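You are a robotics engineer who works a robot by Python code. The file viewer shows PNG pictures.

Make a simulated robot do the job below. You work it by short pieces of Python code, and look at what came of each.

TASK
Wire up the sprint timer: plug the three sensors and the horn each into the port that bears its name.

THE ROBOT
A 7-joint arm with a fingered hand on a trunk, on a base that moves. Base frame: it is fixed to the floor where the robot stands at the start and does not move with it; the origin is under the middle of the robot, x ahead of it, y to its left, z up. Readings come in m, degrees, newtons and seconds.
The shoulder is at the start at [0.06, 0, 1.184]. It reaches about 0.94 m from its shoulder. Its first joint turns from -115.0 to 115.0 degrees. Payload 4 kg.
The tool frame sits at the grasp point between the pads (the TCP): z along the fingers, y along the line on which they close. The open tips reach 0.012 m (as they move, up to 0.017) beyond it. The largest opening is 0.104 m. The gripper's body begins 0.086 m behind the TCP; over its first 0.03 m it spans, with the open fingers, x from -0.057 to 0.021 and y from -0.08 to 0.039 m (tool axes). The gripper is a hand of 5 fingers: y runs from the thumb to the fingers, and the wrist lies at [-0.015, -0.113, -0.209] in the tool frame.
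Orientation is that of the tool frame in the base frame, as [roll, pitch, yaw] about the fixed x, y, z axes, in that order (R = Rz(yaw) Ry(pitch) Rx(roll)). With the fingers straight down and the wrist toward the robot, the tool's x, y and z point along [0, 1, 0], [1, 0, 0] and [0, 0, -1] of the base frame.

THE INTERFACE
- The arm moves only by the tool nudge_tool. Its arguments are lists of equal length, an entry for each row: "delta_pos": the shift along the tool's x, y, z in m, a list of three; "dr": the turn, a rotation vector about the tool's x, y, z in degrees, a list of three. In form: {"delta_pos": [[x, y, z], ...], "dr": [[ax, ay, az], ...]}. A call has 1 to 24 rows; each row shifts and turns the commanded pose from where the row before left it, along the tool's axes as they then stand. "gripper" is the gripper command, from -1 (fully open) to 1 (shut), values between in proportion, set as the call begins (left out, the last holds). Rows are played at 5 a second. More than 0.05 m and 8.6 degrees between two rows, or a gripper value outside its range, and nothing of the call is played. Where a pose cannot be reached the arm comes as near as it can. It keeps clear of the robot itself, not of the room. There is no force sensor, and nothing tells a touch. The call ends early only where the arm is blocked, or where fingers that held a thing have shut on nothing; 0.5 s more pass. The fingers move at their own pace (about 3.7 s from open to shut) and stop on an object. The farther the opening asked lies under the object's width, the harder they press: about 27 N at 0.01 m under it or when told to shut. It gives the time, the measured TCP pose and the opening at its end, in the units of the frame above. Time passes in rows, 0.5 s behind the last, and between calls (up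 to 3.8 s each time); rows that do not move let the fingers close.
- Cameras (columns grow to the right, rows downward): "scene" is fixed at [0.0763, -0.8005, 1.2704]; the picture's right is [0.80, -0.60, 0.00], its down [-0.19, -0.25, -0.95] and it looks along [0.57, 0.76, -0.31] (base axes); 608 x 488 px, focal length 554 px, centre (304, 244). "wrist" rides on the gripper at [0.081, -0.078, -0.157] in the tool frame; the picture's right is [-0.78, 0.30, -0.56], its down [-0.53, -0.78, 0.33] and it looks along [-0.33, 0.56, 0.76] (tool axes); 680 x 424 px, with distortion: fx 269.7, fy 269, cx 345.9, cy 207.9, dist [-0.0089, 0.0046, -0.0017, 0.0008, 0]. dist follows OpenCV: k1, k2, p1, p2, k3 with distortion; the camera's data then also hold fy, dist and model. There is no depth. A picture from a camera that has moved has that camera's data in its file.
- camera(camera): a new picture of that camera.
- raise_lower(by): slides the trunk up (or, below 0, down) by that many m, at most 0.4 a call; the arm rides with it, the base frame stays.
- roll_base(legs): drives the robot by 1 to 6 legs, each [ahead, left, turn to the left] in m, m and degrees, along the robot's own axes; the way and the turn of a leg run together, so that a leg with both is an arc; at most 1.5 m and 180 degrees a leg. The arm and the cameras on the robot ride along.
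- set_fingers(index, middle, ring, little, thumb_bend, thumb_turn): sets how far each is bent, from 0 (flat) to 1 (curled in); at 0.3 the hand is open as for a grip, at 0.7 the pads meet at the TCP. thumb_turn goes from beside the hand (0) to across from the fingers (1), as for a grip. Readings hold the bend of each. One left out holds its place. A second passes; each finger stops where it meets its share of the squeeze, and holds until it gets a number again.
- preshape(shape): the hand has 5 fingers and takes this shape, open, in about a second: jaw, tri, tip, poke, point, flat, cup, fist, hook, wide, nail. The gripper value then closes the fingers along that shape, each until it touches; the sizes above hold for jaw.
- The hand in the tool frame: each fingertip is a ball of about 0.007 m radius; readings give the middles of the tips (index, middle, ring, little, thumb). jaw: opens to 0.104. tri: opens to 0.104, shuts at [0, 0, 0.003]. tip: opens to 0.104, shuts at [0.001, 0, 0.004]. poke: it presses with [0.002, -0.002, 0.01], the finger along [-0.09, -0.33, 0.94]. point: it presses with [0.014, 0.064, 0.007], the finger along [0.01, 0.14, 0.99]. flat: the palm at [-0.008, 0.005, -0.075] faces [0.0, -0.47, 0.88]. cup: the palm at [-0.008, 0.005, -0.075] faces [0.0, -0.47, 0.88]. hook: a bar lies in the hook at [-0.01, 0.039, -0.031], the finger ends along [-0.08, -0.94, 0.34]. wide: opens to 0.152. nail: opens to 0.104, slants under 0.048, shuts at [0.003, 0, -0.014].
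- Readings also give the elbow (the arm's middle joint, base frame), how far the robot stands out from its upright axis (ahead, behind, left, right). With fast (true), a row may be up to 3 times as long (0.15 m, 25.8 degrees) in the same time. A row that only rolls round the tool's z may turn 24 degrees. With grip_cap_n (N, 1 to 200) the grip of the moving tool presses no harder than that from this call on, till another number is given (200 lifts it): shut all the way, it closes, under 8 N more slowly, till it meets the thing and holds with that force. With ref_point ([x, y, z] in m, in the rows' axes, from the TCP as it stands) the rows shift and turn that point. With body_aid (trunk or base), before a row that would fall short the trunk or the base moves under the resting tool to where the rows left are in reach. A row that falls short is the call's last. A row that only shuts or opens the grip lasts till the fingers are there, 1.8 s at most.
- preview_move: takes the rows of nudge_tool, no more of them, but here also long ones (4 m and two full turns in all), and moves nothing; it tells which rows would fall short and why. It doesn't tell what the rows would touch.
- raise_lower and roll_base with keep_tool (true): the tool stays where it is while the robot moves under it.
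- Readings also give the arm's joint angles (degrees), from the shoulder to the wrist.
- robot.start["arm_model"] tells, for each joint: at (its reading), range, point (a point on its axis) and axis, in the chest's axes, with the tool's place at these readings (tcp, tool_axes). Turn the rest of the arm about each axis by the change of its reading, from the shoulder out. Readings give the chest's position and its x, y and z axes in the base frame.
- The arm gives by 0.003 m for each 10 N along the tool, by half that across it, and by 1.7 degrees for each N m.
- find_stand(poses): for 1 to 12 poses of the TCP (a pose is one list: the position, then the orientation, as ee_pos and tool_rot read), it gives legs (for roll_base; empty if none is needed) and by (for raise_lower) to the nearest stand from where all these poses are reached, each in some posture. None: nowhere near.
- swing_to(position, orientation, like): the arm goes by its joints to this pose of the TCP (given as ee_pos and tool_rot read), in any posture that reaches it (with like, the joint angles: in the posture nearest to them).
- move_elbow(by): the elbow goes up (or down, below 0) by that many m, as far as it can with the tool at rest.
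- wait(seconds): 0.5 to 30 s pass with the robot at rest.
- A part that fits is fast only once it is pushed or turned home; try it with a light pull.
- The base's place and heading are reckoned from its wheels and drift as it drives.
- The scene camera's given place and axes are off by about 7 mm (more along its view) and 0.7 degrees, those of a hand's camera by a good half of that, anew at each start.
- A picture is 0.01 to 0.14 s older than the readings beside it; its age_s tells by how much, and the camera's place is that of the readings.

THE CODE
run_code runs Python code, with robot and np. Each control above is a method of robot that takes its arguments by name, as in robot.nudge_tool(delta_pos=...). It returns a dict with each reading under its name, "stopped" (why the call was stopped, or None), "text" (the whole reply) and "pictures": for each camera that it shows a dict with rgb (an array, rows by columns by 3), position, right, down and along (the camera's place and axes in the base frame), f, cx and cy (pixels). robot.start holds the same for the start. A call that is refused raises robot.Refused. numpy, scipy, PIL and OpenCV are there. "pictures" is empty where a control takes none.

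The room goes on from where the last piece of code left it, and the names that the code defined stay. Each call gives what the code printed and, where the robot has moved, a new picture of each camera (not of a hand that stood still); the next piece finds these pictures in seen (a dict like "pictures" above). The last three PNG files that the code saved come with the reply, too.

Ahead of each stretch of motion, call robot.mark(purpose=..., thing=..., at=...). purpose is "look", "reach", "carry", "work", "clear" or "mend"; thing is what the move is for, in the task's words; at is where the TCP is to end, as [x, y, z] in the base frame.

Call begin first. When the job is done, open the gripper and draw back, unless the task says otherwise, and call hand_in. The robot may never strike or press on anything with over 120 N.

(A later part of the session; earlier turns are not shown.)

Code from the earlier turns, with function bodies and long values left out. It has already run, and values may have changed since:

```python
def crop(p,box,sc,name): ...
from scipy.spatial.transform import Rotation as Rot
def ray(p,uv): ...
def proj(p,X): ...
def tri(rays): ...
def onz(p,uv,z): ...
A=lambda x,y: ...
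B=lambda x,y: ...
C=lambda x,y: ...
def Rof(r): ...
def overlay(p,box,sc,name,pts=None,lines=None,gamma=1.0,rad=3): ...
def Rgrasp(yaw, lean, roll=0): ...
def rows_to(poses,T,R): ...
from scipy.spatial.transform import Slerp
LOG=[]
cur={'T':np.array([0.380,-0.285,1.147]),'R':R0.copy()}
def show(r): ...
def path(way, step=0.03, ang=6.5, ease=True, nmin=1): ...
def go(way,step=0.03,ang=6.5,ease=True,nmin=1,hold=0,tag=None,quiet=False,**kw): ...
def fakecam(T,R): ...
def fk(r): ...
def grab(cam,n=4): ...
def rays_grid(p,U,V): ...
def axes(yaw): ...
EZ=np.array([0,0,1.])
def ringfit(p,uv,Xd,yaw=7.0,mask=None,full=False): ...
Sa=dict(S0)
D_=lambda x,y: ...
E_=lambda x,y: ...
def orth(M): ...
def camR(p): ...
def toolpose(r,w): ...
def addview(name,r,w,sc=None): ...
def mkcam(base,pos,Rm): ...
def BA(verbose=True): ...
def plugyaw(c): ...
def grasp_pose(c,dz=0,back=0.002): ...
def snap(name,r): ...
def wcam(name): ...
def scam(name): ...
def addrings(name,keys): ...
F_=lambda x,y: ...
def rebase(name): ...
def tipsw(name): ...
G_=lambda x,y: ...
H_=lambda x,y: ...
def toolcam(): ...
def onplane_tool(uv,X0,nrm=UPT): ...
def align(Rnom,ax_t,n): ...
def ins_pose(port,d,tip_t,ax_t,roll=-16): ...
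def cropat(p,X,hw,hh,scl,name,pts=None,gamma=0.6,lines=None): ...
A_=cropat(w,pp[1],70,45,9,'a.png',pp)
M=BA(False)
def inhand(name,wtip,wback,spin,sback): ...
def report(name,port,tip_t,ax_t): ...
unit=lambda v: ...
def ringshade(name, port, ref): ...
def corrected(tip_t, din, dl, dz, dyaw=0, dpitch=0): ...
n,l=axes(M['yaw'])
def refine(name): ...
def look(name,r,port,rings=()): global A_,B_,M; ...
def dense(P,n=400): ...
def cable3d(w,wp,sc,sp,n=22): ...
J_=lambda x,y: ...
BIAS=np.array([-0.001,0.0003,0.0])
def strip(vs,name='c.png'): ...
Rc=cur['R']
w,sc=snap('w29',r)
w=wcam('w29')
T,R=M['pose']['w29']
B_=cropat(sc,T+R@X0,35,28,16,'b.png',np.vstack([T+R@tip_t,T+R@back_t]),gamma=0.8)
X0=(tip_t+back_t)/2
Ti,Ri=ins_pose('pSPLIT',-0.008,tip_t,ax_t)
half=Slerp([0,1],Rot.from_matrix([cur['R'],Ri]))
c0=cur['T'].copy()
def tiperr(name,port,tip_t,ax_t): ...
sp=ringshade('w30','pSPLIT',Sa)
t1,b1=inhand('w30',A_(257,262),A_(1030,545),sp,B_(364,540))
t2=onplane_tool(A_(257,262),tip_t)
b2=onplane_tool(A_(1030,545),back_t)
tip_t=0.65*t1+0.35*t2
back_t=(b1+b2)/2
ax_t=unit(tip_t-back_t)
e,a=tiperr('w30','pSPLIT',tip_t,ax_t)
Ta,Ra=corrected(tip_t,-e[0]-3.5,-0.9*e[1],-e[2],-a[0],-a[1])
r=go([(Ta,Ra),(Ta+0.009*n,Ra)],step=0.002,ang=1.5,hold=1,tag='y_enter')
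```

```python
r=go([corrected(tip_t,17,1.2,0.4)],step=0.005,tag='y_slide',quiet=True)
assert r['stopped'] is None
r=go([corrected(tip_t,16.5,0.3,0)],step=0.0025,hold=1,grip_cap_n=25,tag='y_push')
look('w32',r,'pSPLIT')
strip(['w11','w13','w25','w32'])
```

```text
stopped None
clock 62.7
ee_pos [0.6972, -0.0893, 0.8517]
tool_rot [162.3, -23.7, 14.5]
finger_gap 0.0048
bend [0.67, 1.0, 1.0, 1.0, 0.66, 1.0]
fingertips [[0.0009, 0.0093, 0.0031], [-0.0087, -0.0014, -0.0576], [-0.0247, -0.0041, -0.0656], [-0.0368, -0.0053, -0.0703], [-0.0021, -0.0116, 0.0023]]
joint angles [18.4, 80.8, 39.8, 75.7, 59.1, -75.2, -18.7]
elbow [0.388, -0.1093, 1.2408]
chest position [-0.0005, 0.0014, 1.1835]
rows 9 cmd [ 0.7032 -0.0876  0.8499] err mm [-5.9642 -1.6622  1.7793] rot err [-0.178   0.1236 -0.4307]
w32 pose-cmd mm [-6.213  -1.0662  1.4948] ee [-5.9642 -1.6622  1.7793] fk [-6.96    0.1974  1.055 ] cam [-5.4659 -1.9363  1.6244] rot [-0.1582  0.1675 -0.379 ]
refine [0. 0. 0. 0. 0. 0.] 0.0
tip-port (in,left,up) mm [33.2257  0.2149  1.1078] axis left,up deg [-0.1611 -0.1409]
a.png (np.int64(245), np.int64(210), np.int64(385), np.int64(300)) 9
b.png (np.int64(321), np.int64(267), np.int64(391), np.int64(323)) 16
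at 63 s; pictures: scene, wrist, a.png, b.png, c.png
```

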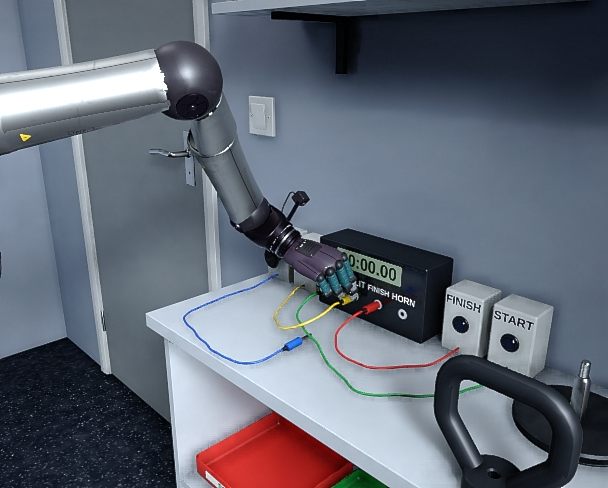

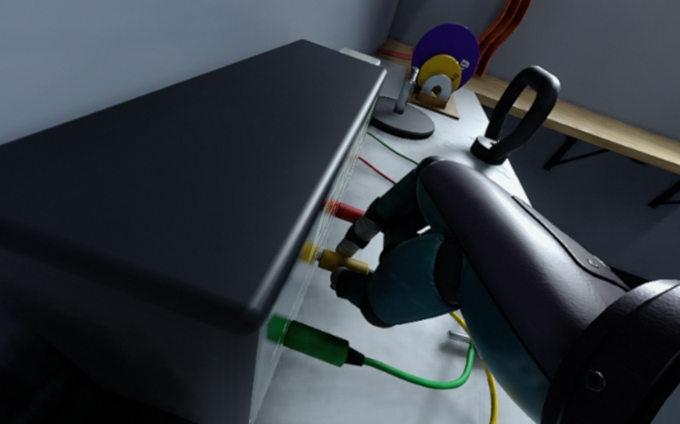

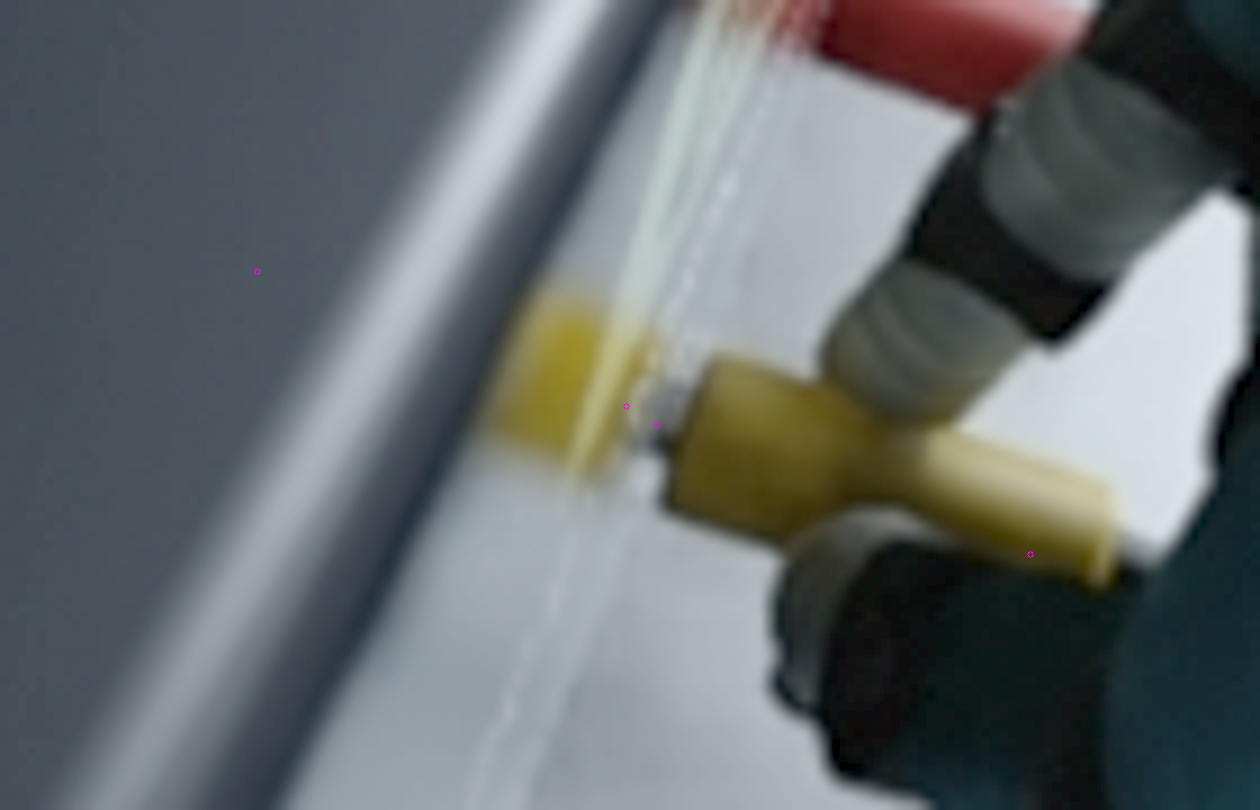

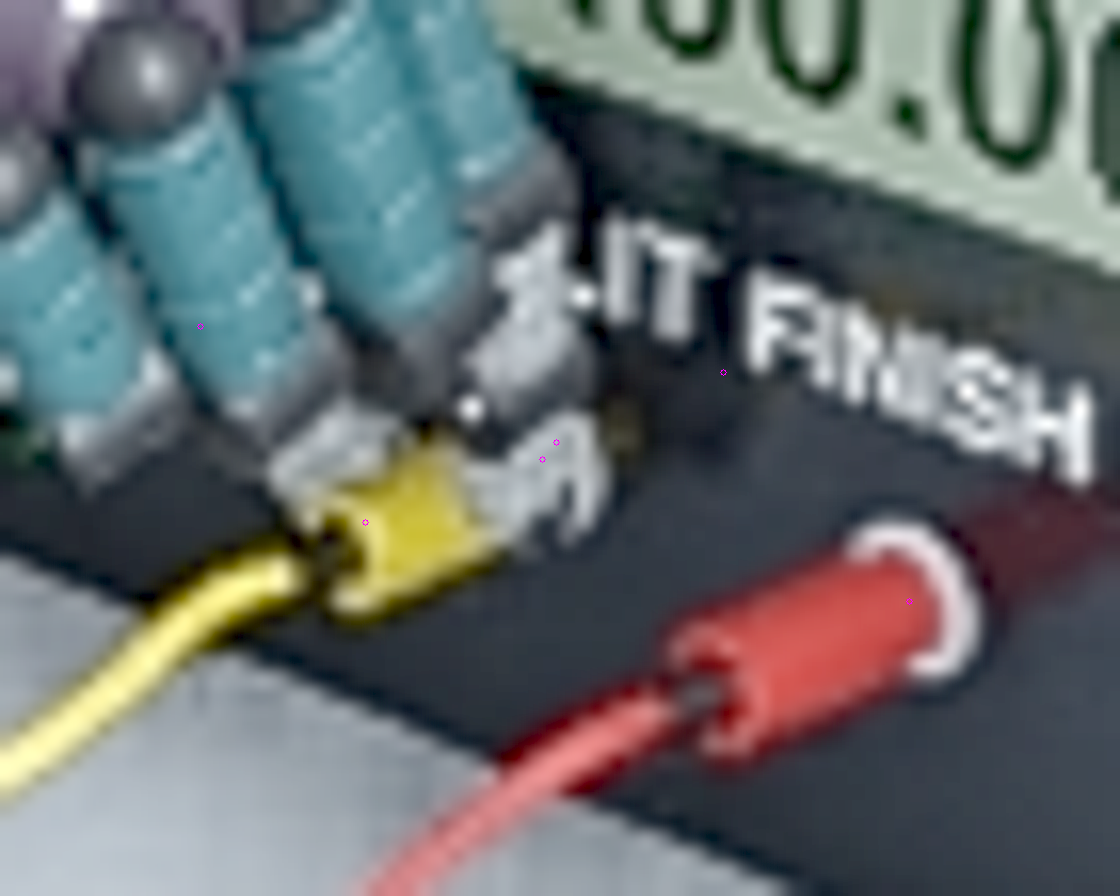

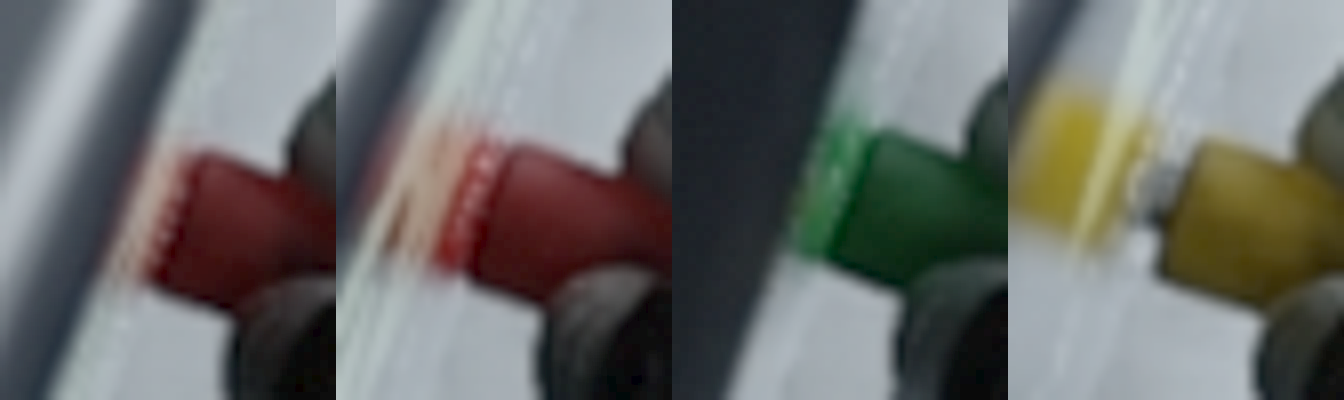

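```python
r=go([corrected(tip_t,4.5,0,-0.3)],step=0.0015,hold=1,grip_cap_n=30,tag='y_push2')
look('w33',r,'pSPLIT')
strip(['w11','w25','w32','w33'])
```

```text
stopped None
clock 63.9
ee_pos [0.699, -0.089, 0.8509]
tool_rot [162.5, -23.6, 14.5]
finger_gap 0.0045
bend [0.67, 1.0, 1.0, 1.0, 0.66, 1.0]
fingertips [[0.0009, 0.0093, 0.0031], [-0.0087, -0.0014, -0.0576], [-0.0247, -0.0041, -0.0656], [-0.0368, -0.0053, -0.0703], [-0.0019, -0.01, 0.0012]]
joint angles [18.2, 80.9, 39.8, 75.1, 59.3, -75.0, -19.1]
elbow [0.3884, -0.1092, 1.2397]
chest position [-0.0009, 0.0013, 1.1835]
rows 6 cmd [ 0.7076 -0.087   0.8496] err mm [-8.6231 -1.9688  1.2793] rot err [-0.0263  0.2667 -0.3501]
w33 pose-cmd mm [-8.8614 -1.2668  1.6179] ee [-8.6231 -1.9688  1.2793] fk [-9.2341 -0.1917  1.841 ] cam [-8.7454 -1.5689  1.9894] rot [-0.0543  0.2466 -0.3403]
refine [0. 0. 0. 0. 0. 0.] 0.0
tip-port (in,left,up) mm [35.0685  0.4181  0.8732] axis left,up deg [-0.1223 -0.2053]
a.png (np.int64(245), np.int64(210), np.int64(385), np.int64(300)) 9
b.png (np.int64(321), np.int64(266), np.int64(391), np.int64(322)) 16
at 64 s; pictures: scene, wrist, a.png, b.png, c.png
```

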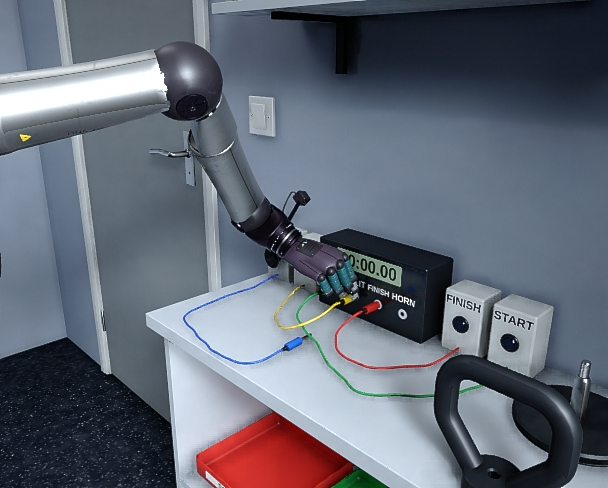

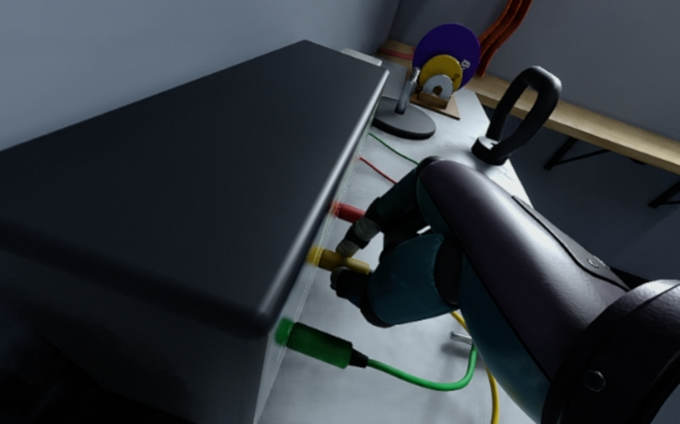

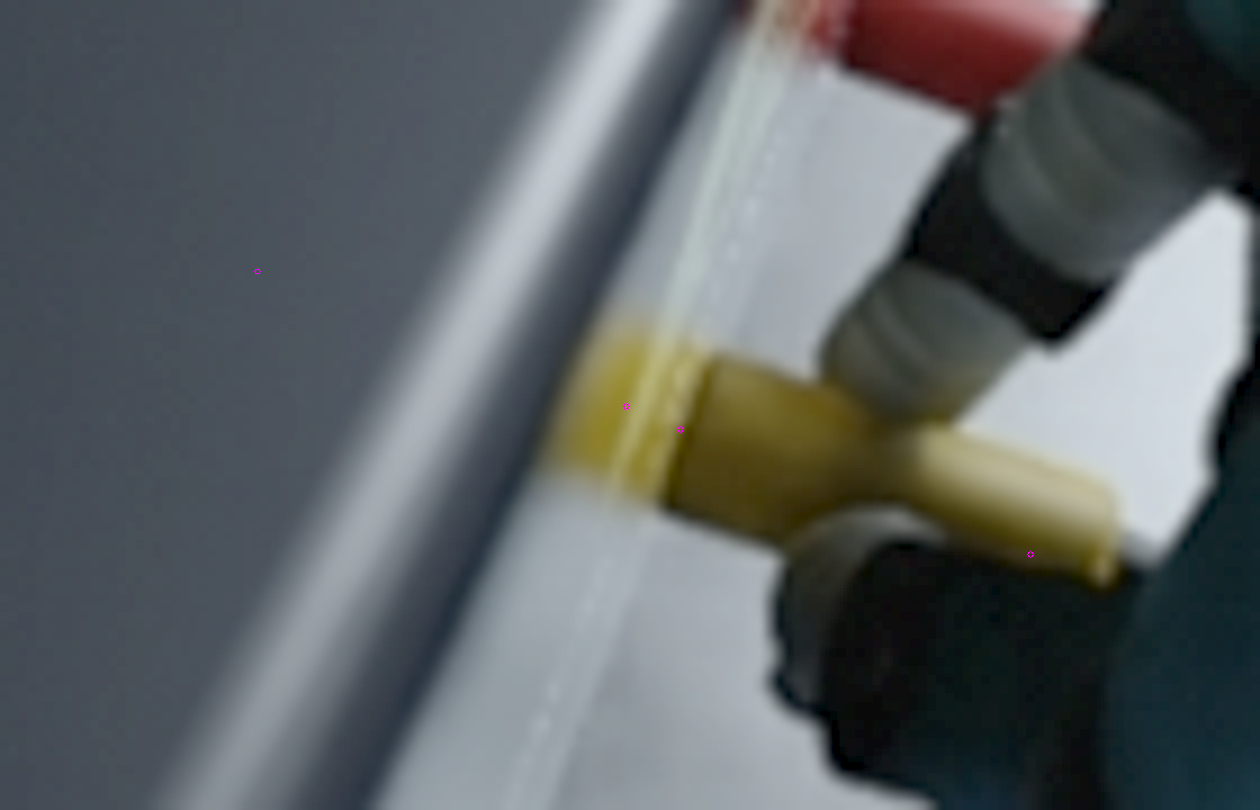

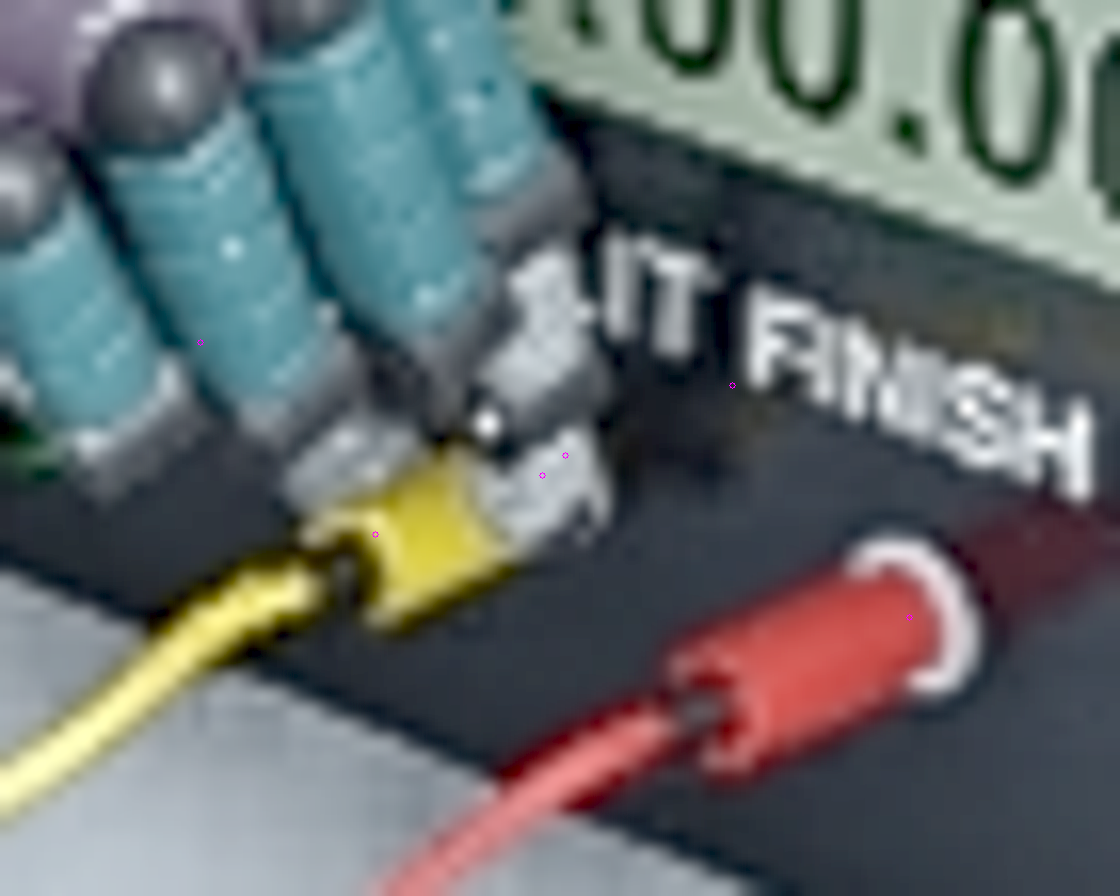

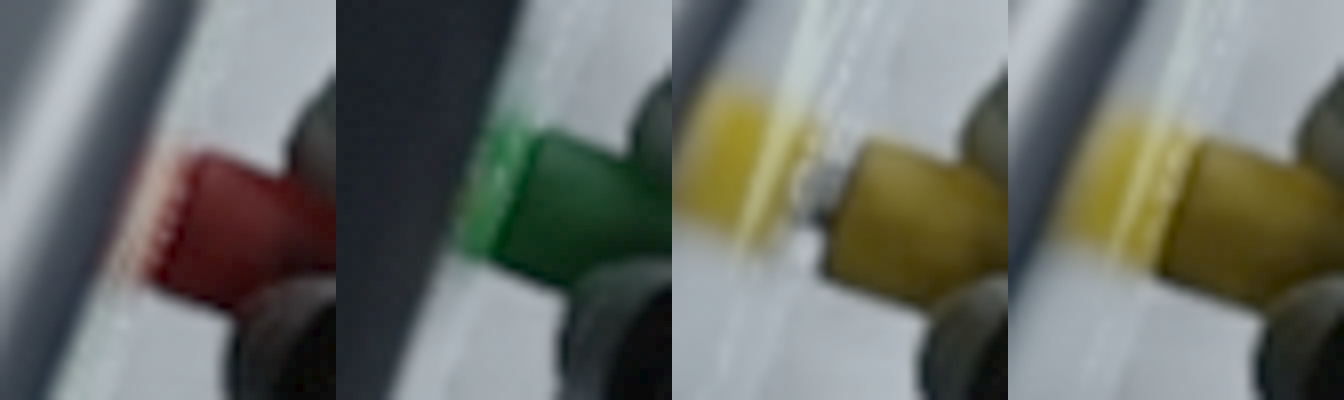

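```python
for x in LOG:
    if x['tag'] in('r_enter','r_push2','r_pull2','g_enter','g_push2','g_pull','y_enter','y_slide','y_push','y_push2'):print(x['tag'],x['r']['robot x, y, heading'],x['r']['chest position'],1000*(np.array(x['r']['ee_pos'])-x['T']))
r=go([corrected(tip_t,-11,0,0)],step=0.003,hold=0,tag='y_pull')
look('w34',r,'pSPLIT')
strip(['w13','w26','w33','w34'])
```

```text
r_enter [0.0032, -0.0012, -0.1] [0.0015, 0.0016, 1.1835] [-0.2098  0.2484 -0.1502]
r_push2 [0.0031, -0.0012, -0.1] [-0.0005, 0.0005, 1.1833] [-4.5132 -1.7326  1.1498]
r_pull2 [0.0034, -0.0012, -0.1] [0.0032, 0.0004, 1.1834] [2.5289 0.6229 1.0498]
g_enter [0.0032, -0.0012, -0.1] [0.0022, 0.0007, 1.1843] [ 0.7171 -0.0233 -1.4321]
g_push2 [0.0031, -0.0012, -0.1] [0.0015, 0.001, 1.1821] [-5.7376 -1.0229  0.4679]
g_pull [0.0034, -0.0012, -0.1] [0.0037, 0.0001, 1.1838] [ 1.8674  0.379  -1.1321]
y_enter [0.0032, -0.0012, -0.1] [0.0024, 0.0007, 1.1832] [ 0.7279 -0.6602 -1.2207]
y_slide [0.0031, -0.0012, -0.1] [0.0025, 0.0007, 1.1838] [-1.2552 -0.9408 -0.6207]
y_push [0.0031, -0.0012, -0.1] [-0.0005, 0.0014, 1.1835] [-5.9642 -1.6622  1.7793]
y_push2 [0.0031, -0.0012, -0.1] [-0.0009, 0.0013, 1.1835] [-8.6231 -1.9688  1.2793]
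stopped None
clock 65.2
ee_pos [0.6964, -0.0896, 0.8509]
tool_rot [162.4, -24.0, 14.8]
finger_gap 0.0045
bend [0.67, 1.0, 1.0, 1.0, 0.66, 1.0]
fingertips [[0.0009, 0.0093, 0.0031], [-0.0087, -0.0014, -0.0576], [-0.0247, -0.0041, -0.0656], [-0.0368, -0.0053, -0.0703], [-0.0002, -0.0126, 0.002]]
joint angles [18.6, 80.3, 39.6, 76.8, 58.6, -75.2, -17.5]
elbow [0.3889, -0.1106, 1.2436]
chest position [0.0028, 0.0009, 1.1816]
rows 5 cmd [ 0.6967 -0.0885  0.8496] err mm [-0.3235 -1.086   1.2793] rot err [-0.013  -0.1434 -0.0905]
w34 pose-cmd mm [-0.1024 -0.2708  1.0419] ee [-0.3235 -1.086   1.2793] fk [0.2854 0.9702 0.4041] cam [-0.2839 -0.6083  1.624 ] rot [-0.0359 -0.2488 -0.1164]
refine [0. 0. 0. 0. 0. 0.] 0.0
tip-port (in,left,up) mm [32.9239  0.4228  0.7431] axis left,up deg [0.1019 0.2879]
a.png (np.int64(245), np.int64(210), np.int64(385), np.int64(300)) 9
b.png (np.int64(321), np.int64(267), np.int64(391), np.int64(323)) 16
at 65 s; pictures: scene, wrist, a.png, b.png, c.png
```

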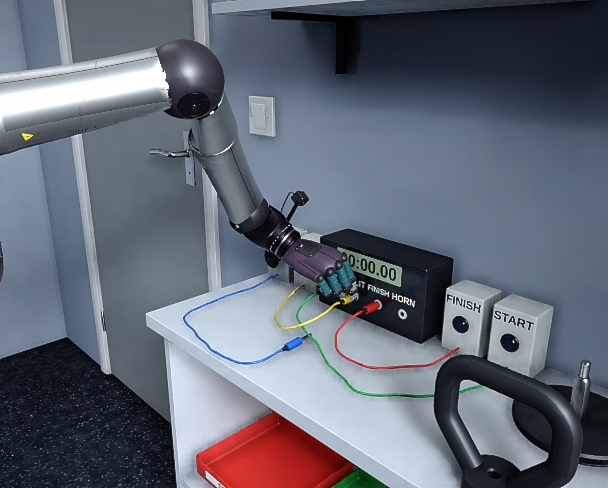

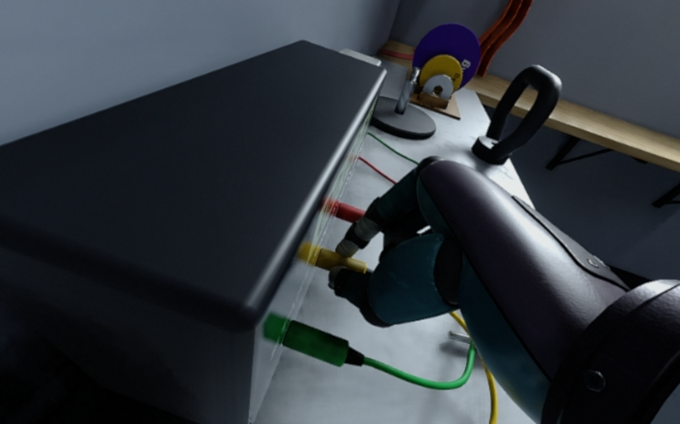

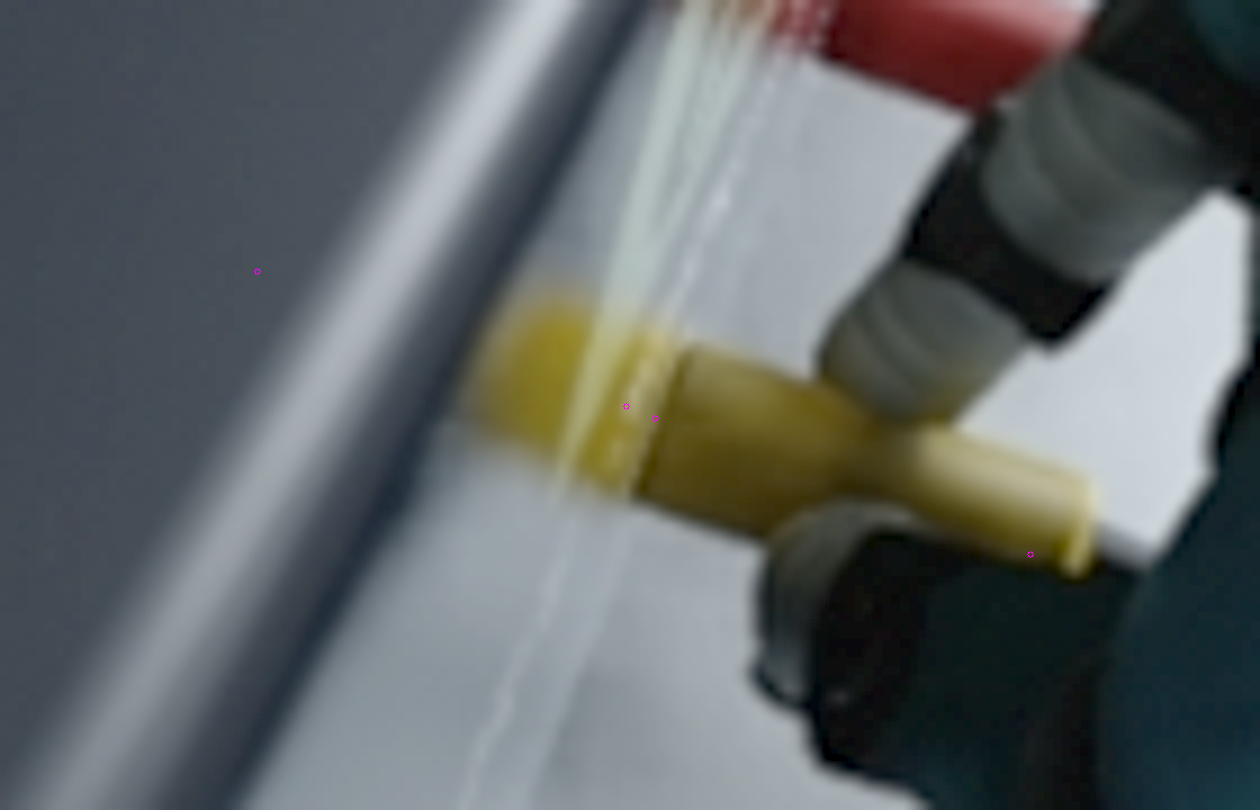

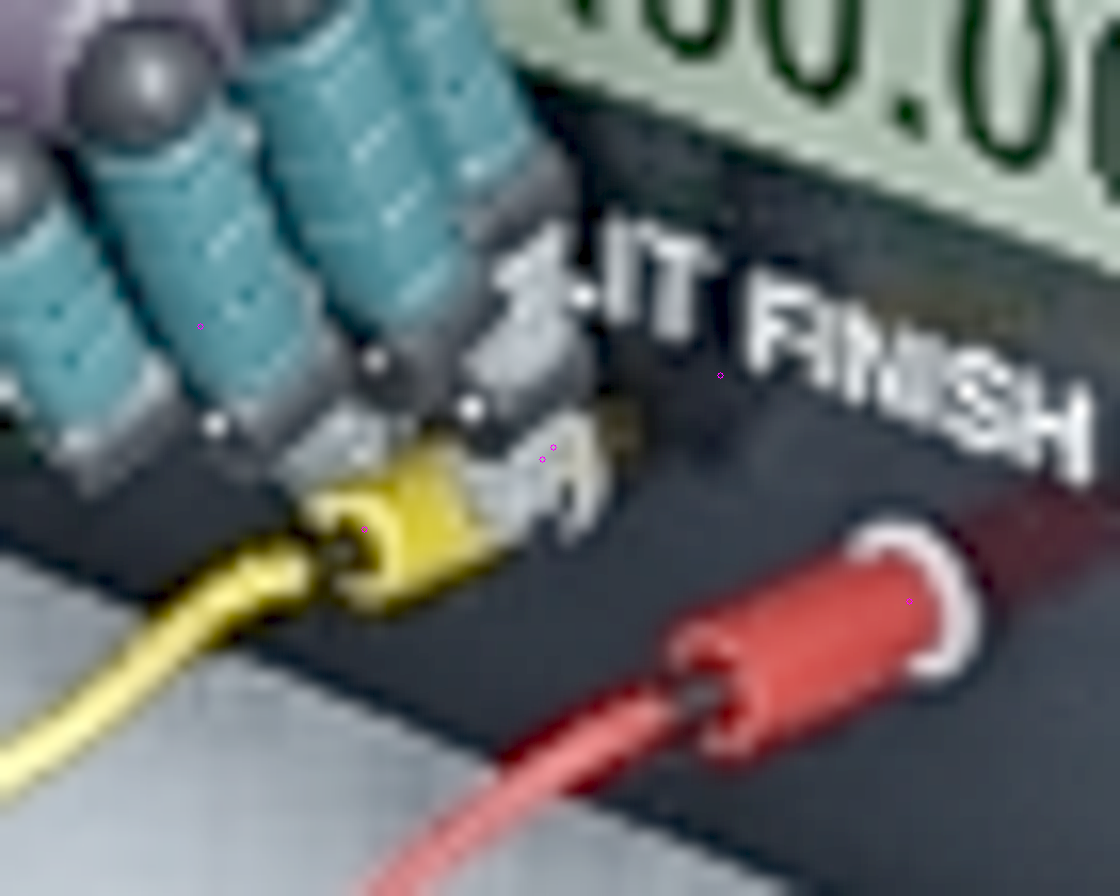

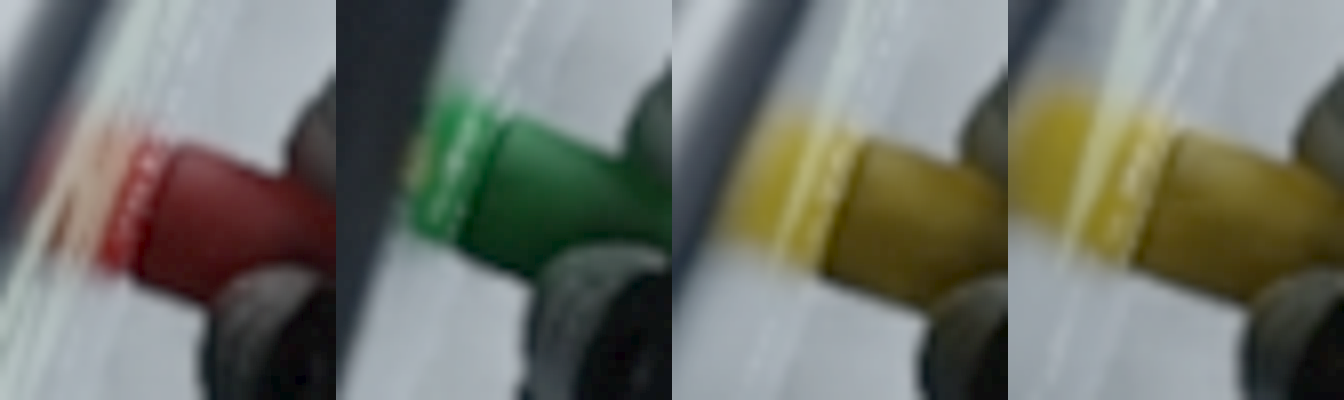

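```python
r=go([corrected(tip_t,-3.2,0,0)],step=0.002,hold=1,tag='y_pull2')
look('w35',r,'pSPLIT')
strip(['w13','w33','w34','w35'])
overlay(scam('w35'),(220,260,420,410),6,'b.png',gamma=0.9)
```

```text
stopped None
clock 65.9
ee_pos [0.6967, -0.089, 0.8503]
tool_rot [162.4, -24.2, 14.9]
finger_gap 0.0043
bend [0.67, 1.0, 1.0, 1.0, 0.66, 1.0]
fingertips [[0.0009, 0.0093, 0.0031], [-0.0087, -0.0014, -0.0576], [-0.0247, -0.0041, -0.0656], [-0.0368, -0.0053, -0.0703], [-0.0001, -0.0121, 0.0019]]
joint angles [18.8, 80.2, 39.5, 77.2, 58.4, -75.1, -17.3]
elbow [0.389, -0.1111, 1.2439]
chest position [0.004, 0.0002, 1.1837]
rows 3 cmd [ 0.6936 -0.0889  0.8496] err mm [ 3.1473 -0.0547  0.6793] rot err [ 0.0386 -0.3367  0.0094]
w35 pose-cmd mm [ 3.0948 -0.3696  1.119 ] ee [ 3.1473 -0.0547  0.6793] fk [ 3.1081 -0.4256  1.657 ] cam [ 2.9535 -0.98    1.1666] rot [-0.0043 -0.3094 -0.0188]
refine [0. 0. 0. 0. 0. 0.] 0.0
tip-port (in,left,up) mm [32.8833 -0.0158  0.8785] axis left,up deg [0.1994 0.3522]
a.png (np.int64(245), np.int64(210), np.int64(385), np.int64(300)) 9
b.png (np.int64(321), np.int64(267), np.int64(391), np.int64(323)) 16
at 66 s; pictures: scene, wrist, a.png, c.png, b.png
```

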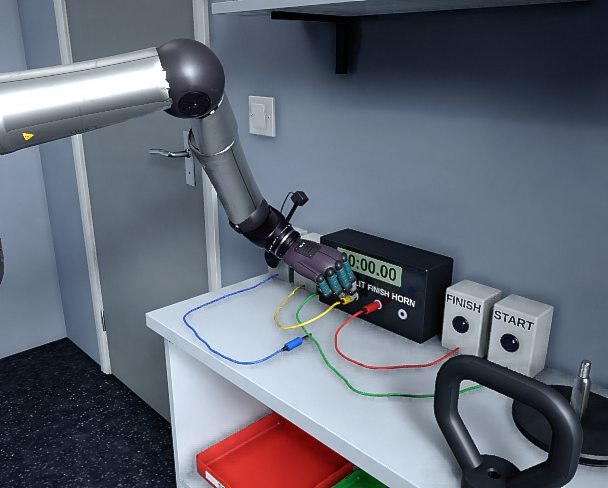

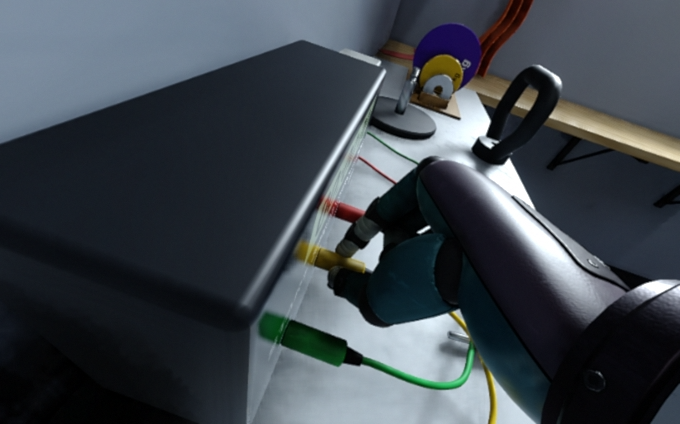

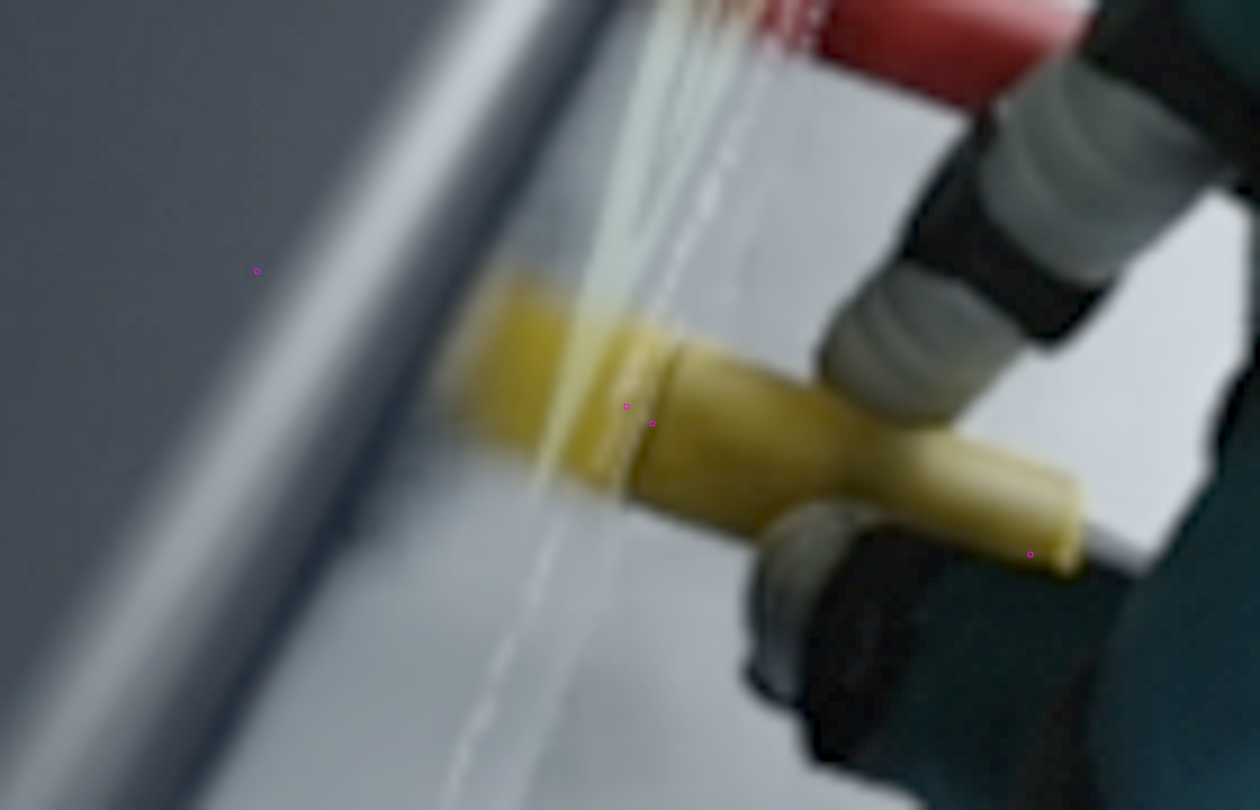

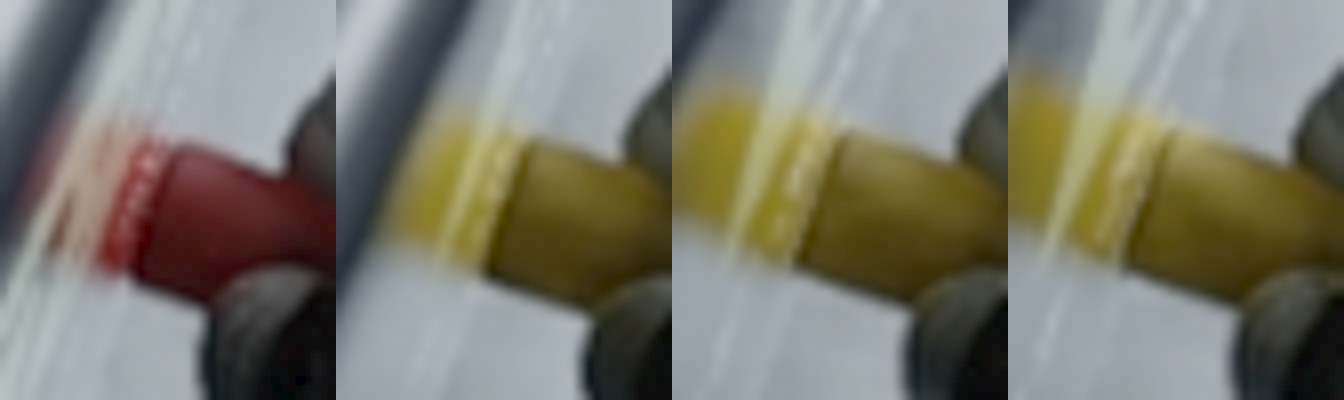

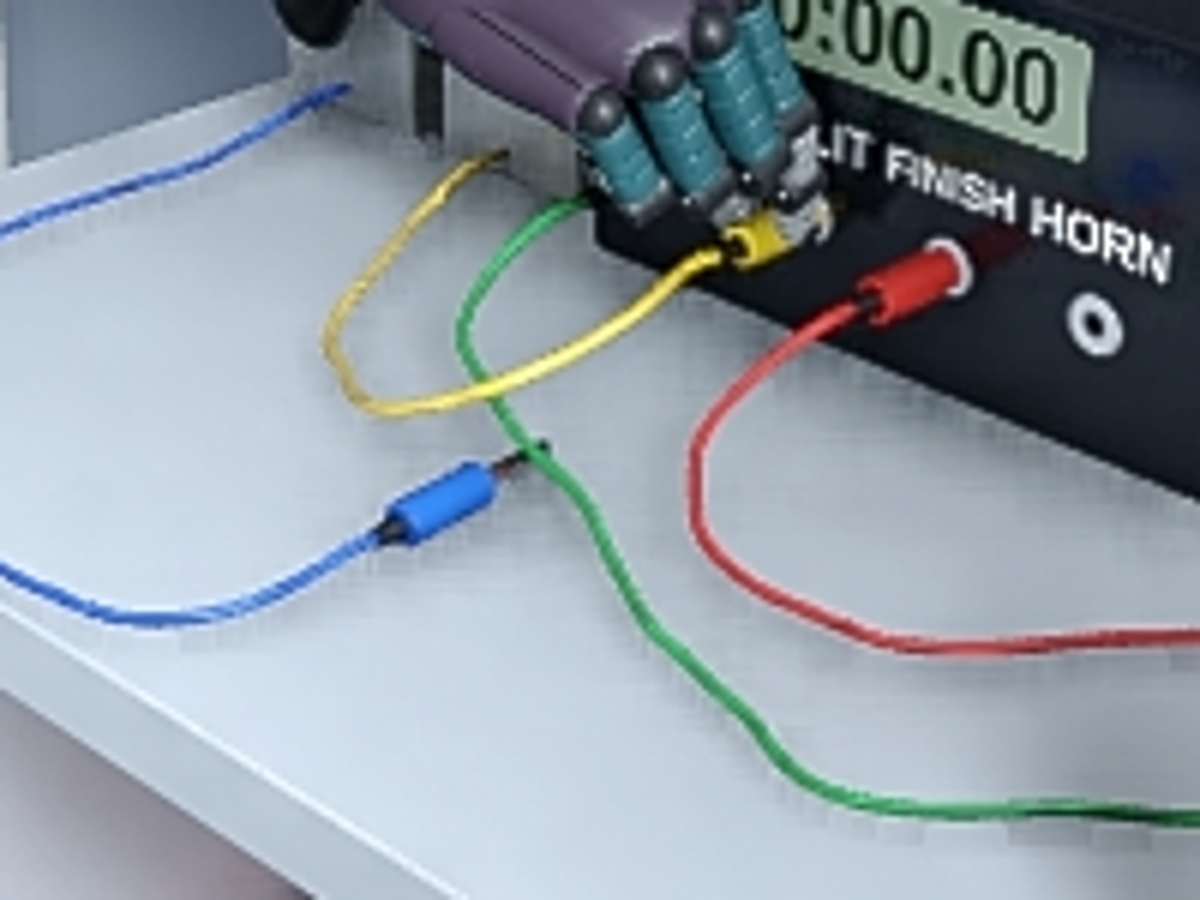

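```python
robot.mark(purpose='clear',thing='SPLIT sensor plug (yellow)',at=(cur['T']+0.03*EZ-0.015*n).tolist())
r=go([corrected(tip_t,2.5,0,0)],hold=1,gripper=0.42,tag='y_open',quiet=True)
assert r['finger_gap']>0.02 and r['stopped'] is None
Tg,Rg=grasp_pose('b',0.030,back=0.005)
robot.mark(purpose='reach',thing='horn plug (blue)',at=grasp_pose('b')[0].tolist())
zt=cur['R'][:,2];half=Slerp([0,1],Rot.from_matrix([cur['R'],Rg]))
r=go([(cur['T']-0.03*zt,cur['R']),(Tg+0.030*EZ+0.022*n,half(0.9).as_matrix()),(Tg,Rg)],step=0.02,ang=4,hold=1,grip_cap_n=12,tag='b_over')
w,sc=snap('w36',r)
addrings('w36',['pHORN']);refine('w36');w=wcam('w36');print(tipsw('w36'))
allp=np.array([M['P'][k] for k in M['P'] if k[0] in 'pb'])
overlay(w,(180,140,480,380),4,'a.png',proj(w,allp),gamma=0.8)
overlay(sc,(220,260,420,410),6,'b.png',proj(sc,allp),gamma=0.9)
```

```text
stopped None
clock 69.6
ee_pos [0.5473, -0.1159, 0.8409]
tool_rot [-180.0, -25.2, 12.9]
finger_gap 0.0304
bend [0.58, 0.93, 0.95, 0.96, 0.57, 1.0]
fingertips [[0.0004, 0.0226, 0.004], [-0.0091, -0.0049, -0.0479], [-0.0252, -0.008, -0.0546], [-0.0358, -0.0082, -0.0623], [0.0001, -0.0229, 0.0032]]
joint angles [40.8, 70.5, 40.9, 111.4, 47.3, -63.8, -3.3]
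elbow [0.3092, -0.2129, 1.2998]
chest position [0.0021, 0.0004, 1.1835]
rows 12 cmd [ 0.5481 -0.1159  0.841 ] err mm [-0.8299 -0.0272 -0.0693] rot err [ 0.0448 -0.1949 -0.0814]
w36 pose-cmd mm [-1.1721 -0.6892  0.5667] ee [-0.8299 -0.0272 -0.0693] fk [-1.6144 -0.6272  0.9736] cam [-1.1681 -2.2871  1.286 ] rot [ 0.0271 -0.1773 -0.1307]
w36 pHORN [220.1194  87.5593] [0.8935 0.505  9.3395 3.7971 0.6858 0.1272 0.5915]
refine [-0.3391 -0.3729 -0.0475  0.0013  0.0019 -0.0239] 0.6269736803791606
[[ 0.5536 -0.1385  0.838 ]
 [ 0.543  -0.0943  0.8386]]
at 70 s; pictures: scene, wrist, a.png, b.png
```

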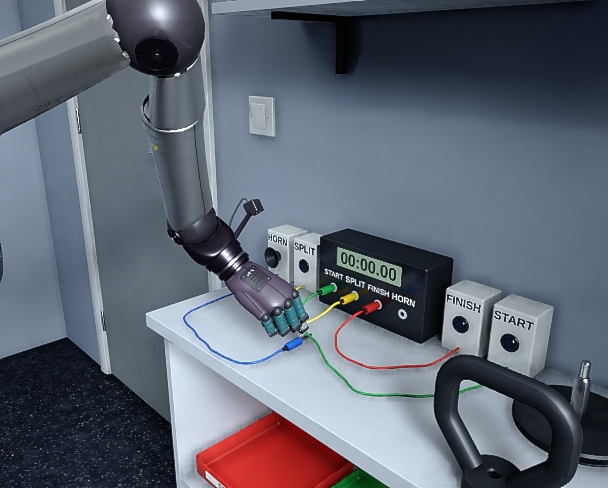

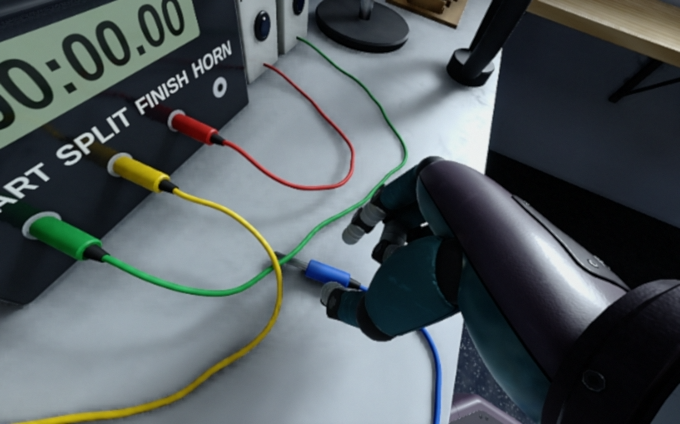

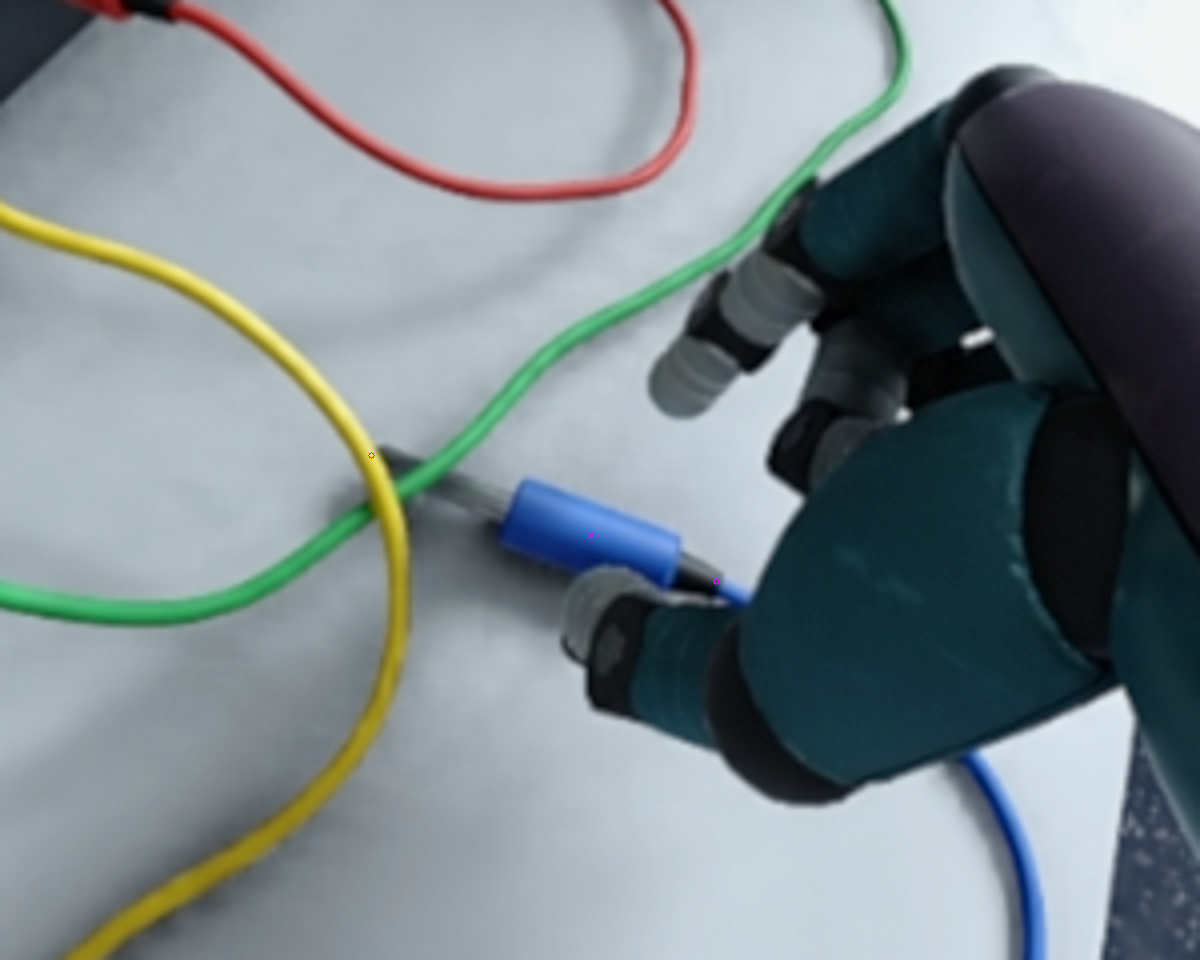

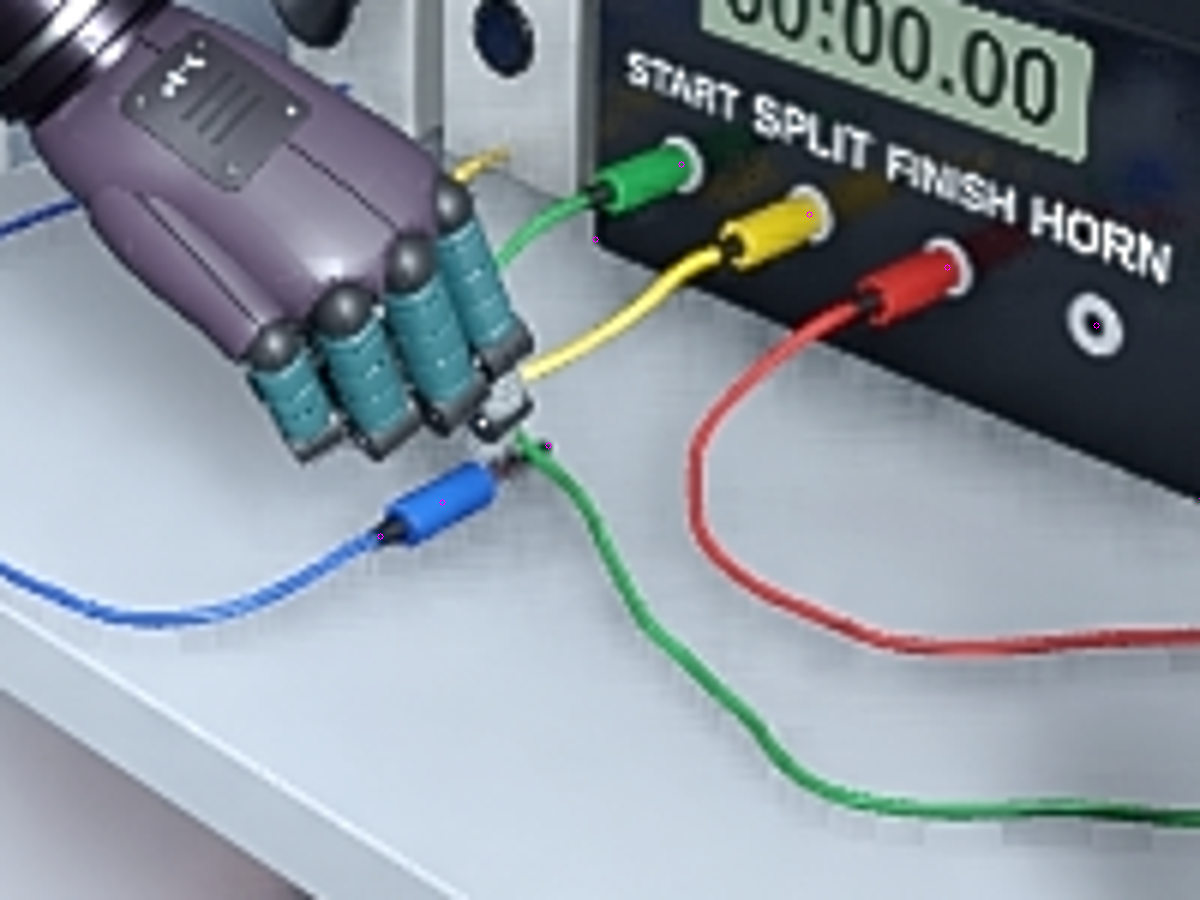

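```python
Tg,Rg=grasp_pose('b',0,back=0.002);nb,lb=axes(plugyaw('b'));Tg=Tg-0.0008*lb;Tg[2]=0.8091
r=go([(Tg,Rg)],step=0.008,hold=1,gripper=0.48,tag='b_down')
assert r['stopped'] is None and 0.0012<r['ee_pos'][2]-cur['T'][2]<0.006
r=go([],gripper=1,grip_cap_n=12,hold=2,tag='b_close')
w,sc=snap('w37',r)
addrings('w37',['pHORN']);refine('w37');w=wcam('w37');print(tipsw('w37'))
overlay(w,(250,200,410,320),8,'a.png',proj(w,np.vstack([allp,tipsw('w37')])),gamma=0.6)
```

```text
stopped None
clock 71.5
ee_pos [0.5515, -0.1169, 0.8105]
tool_rot [-179.7, -25.2, 12.8]
finger_gap 0.0251
bend [0.69, 0.95, 0.97, 0.98, 0.61, 1.0]
fingertips [[0.0009, 0.0126, 0.0028], [-0.0078, -0.0041, -0.0497], [-0.0249, -0.0068, -0.0576], [-0.0358, -0.0078, -0.0645], [0.002, -0.0132, 0.001]]
joint angles [39.1, 75.1, 38.6, 107.7, 44.3, -63.3, -1.7]
elbow [0.3227, -0.2146, 1.274]
chest position [0.0016, 0.0008, 1.1834]
rows 7 cmd [ 0.5512 -0.116   0.8091] err mm [ 0.2671 -0.9215  1.4   ] rot err [ 0.3094 -0.1344 -0.0542]
stopped None
clock 72.7
ee_pos [0.5517, -0.1171, 0.8109]
tool_rot [-179.8, -25.3, 12.8]
finger_gap 0.0185
bend [0.69, 0.99, 1.0, 1.0, 0.63, 1.0]
fingertips [[0.0006, 0.0102, 0.0023], [-0.0088, -0.0041, -0.0555], [-0.0243, -0.0067, -0.0627], [-0.0363, -0.0063, -0.0681], [0.002, -0.0132, 0.001]]
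joint angles [39.1, 75.1, 38.5, 107.7, 44.3, -63.5, -1.6]
elbow [0.3237, -0.2135, 1.2729]
chest position [0.0016, 0.0007, 1.1835]
rows 2 cmd [ 0.5512 -0.116   0.8091] err mm [ 0.4671 -1.1215  1.8   ] rot err [ 0.2434 -0.2521 -0.0964]
w37 pose-cmd mm [ 0.6056 -1.2362  1.4982] ee [ 0.4671 -1.1215  1.8   ] fk [ 0.442  -0.6811  1.5502] cam [ 1.2036 -2.4656  0.7281] rot [ 0.1286 -0.2253 -0.111 ]
w37 pHORN [217.3309  56.2821] [-0.4559  0.4387  9.3296  3.8214  0.708   0.12    0.6238]
refine [-0.0262  0.3328 -0.4044  0.0051  0.0179  0.0144] 0.6580571033399929
[[ 0.5556 -0.1265  0.8084]
 [ 0.551  -0.1035  0.8102]]
at 73 s; pictures: scene, wrist, a.png
```

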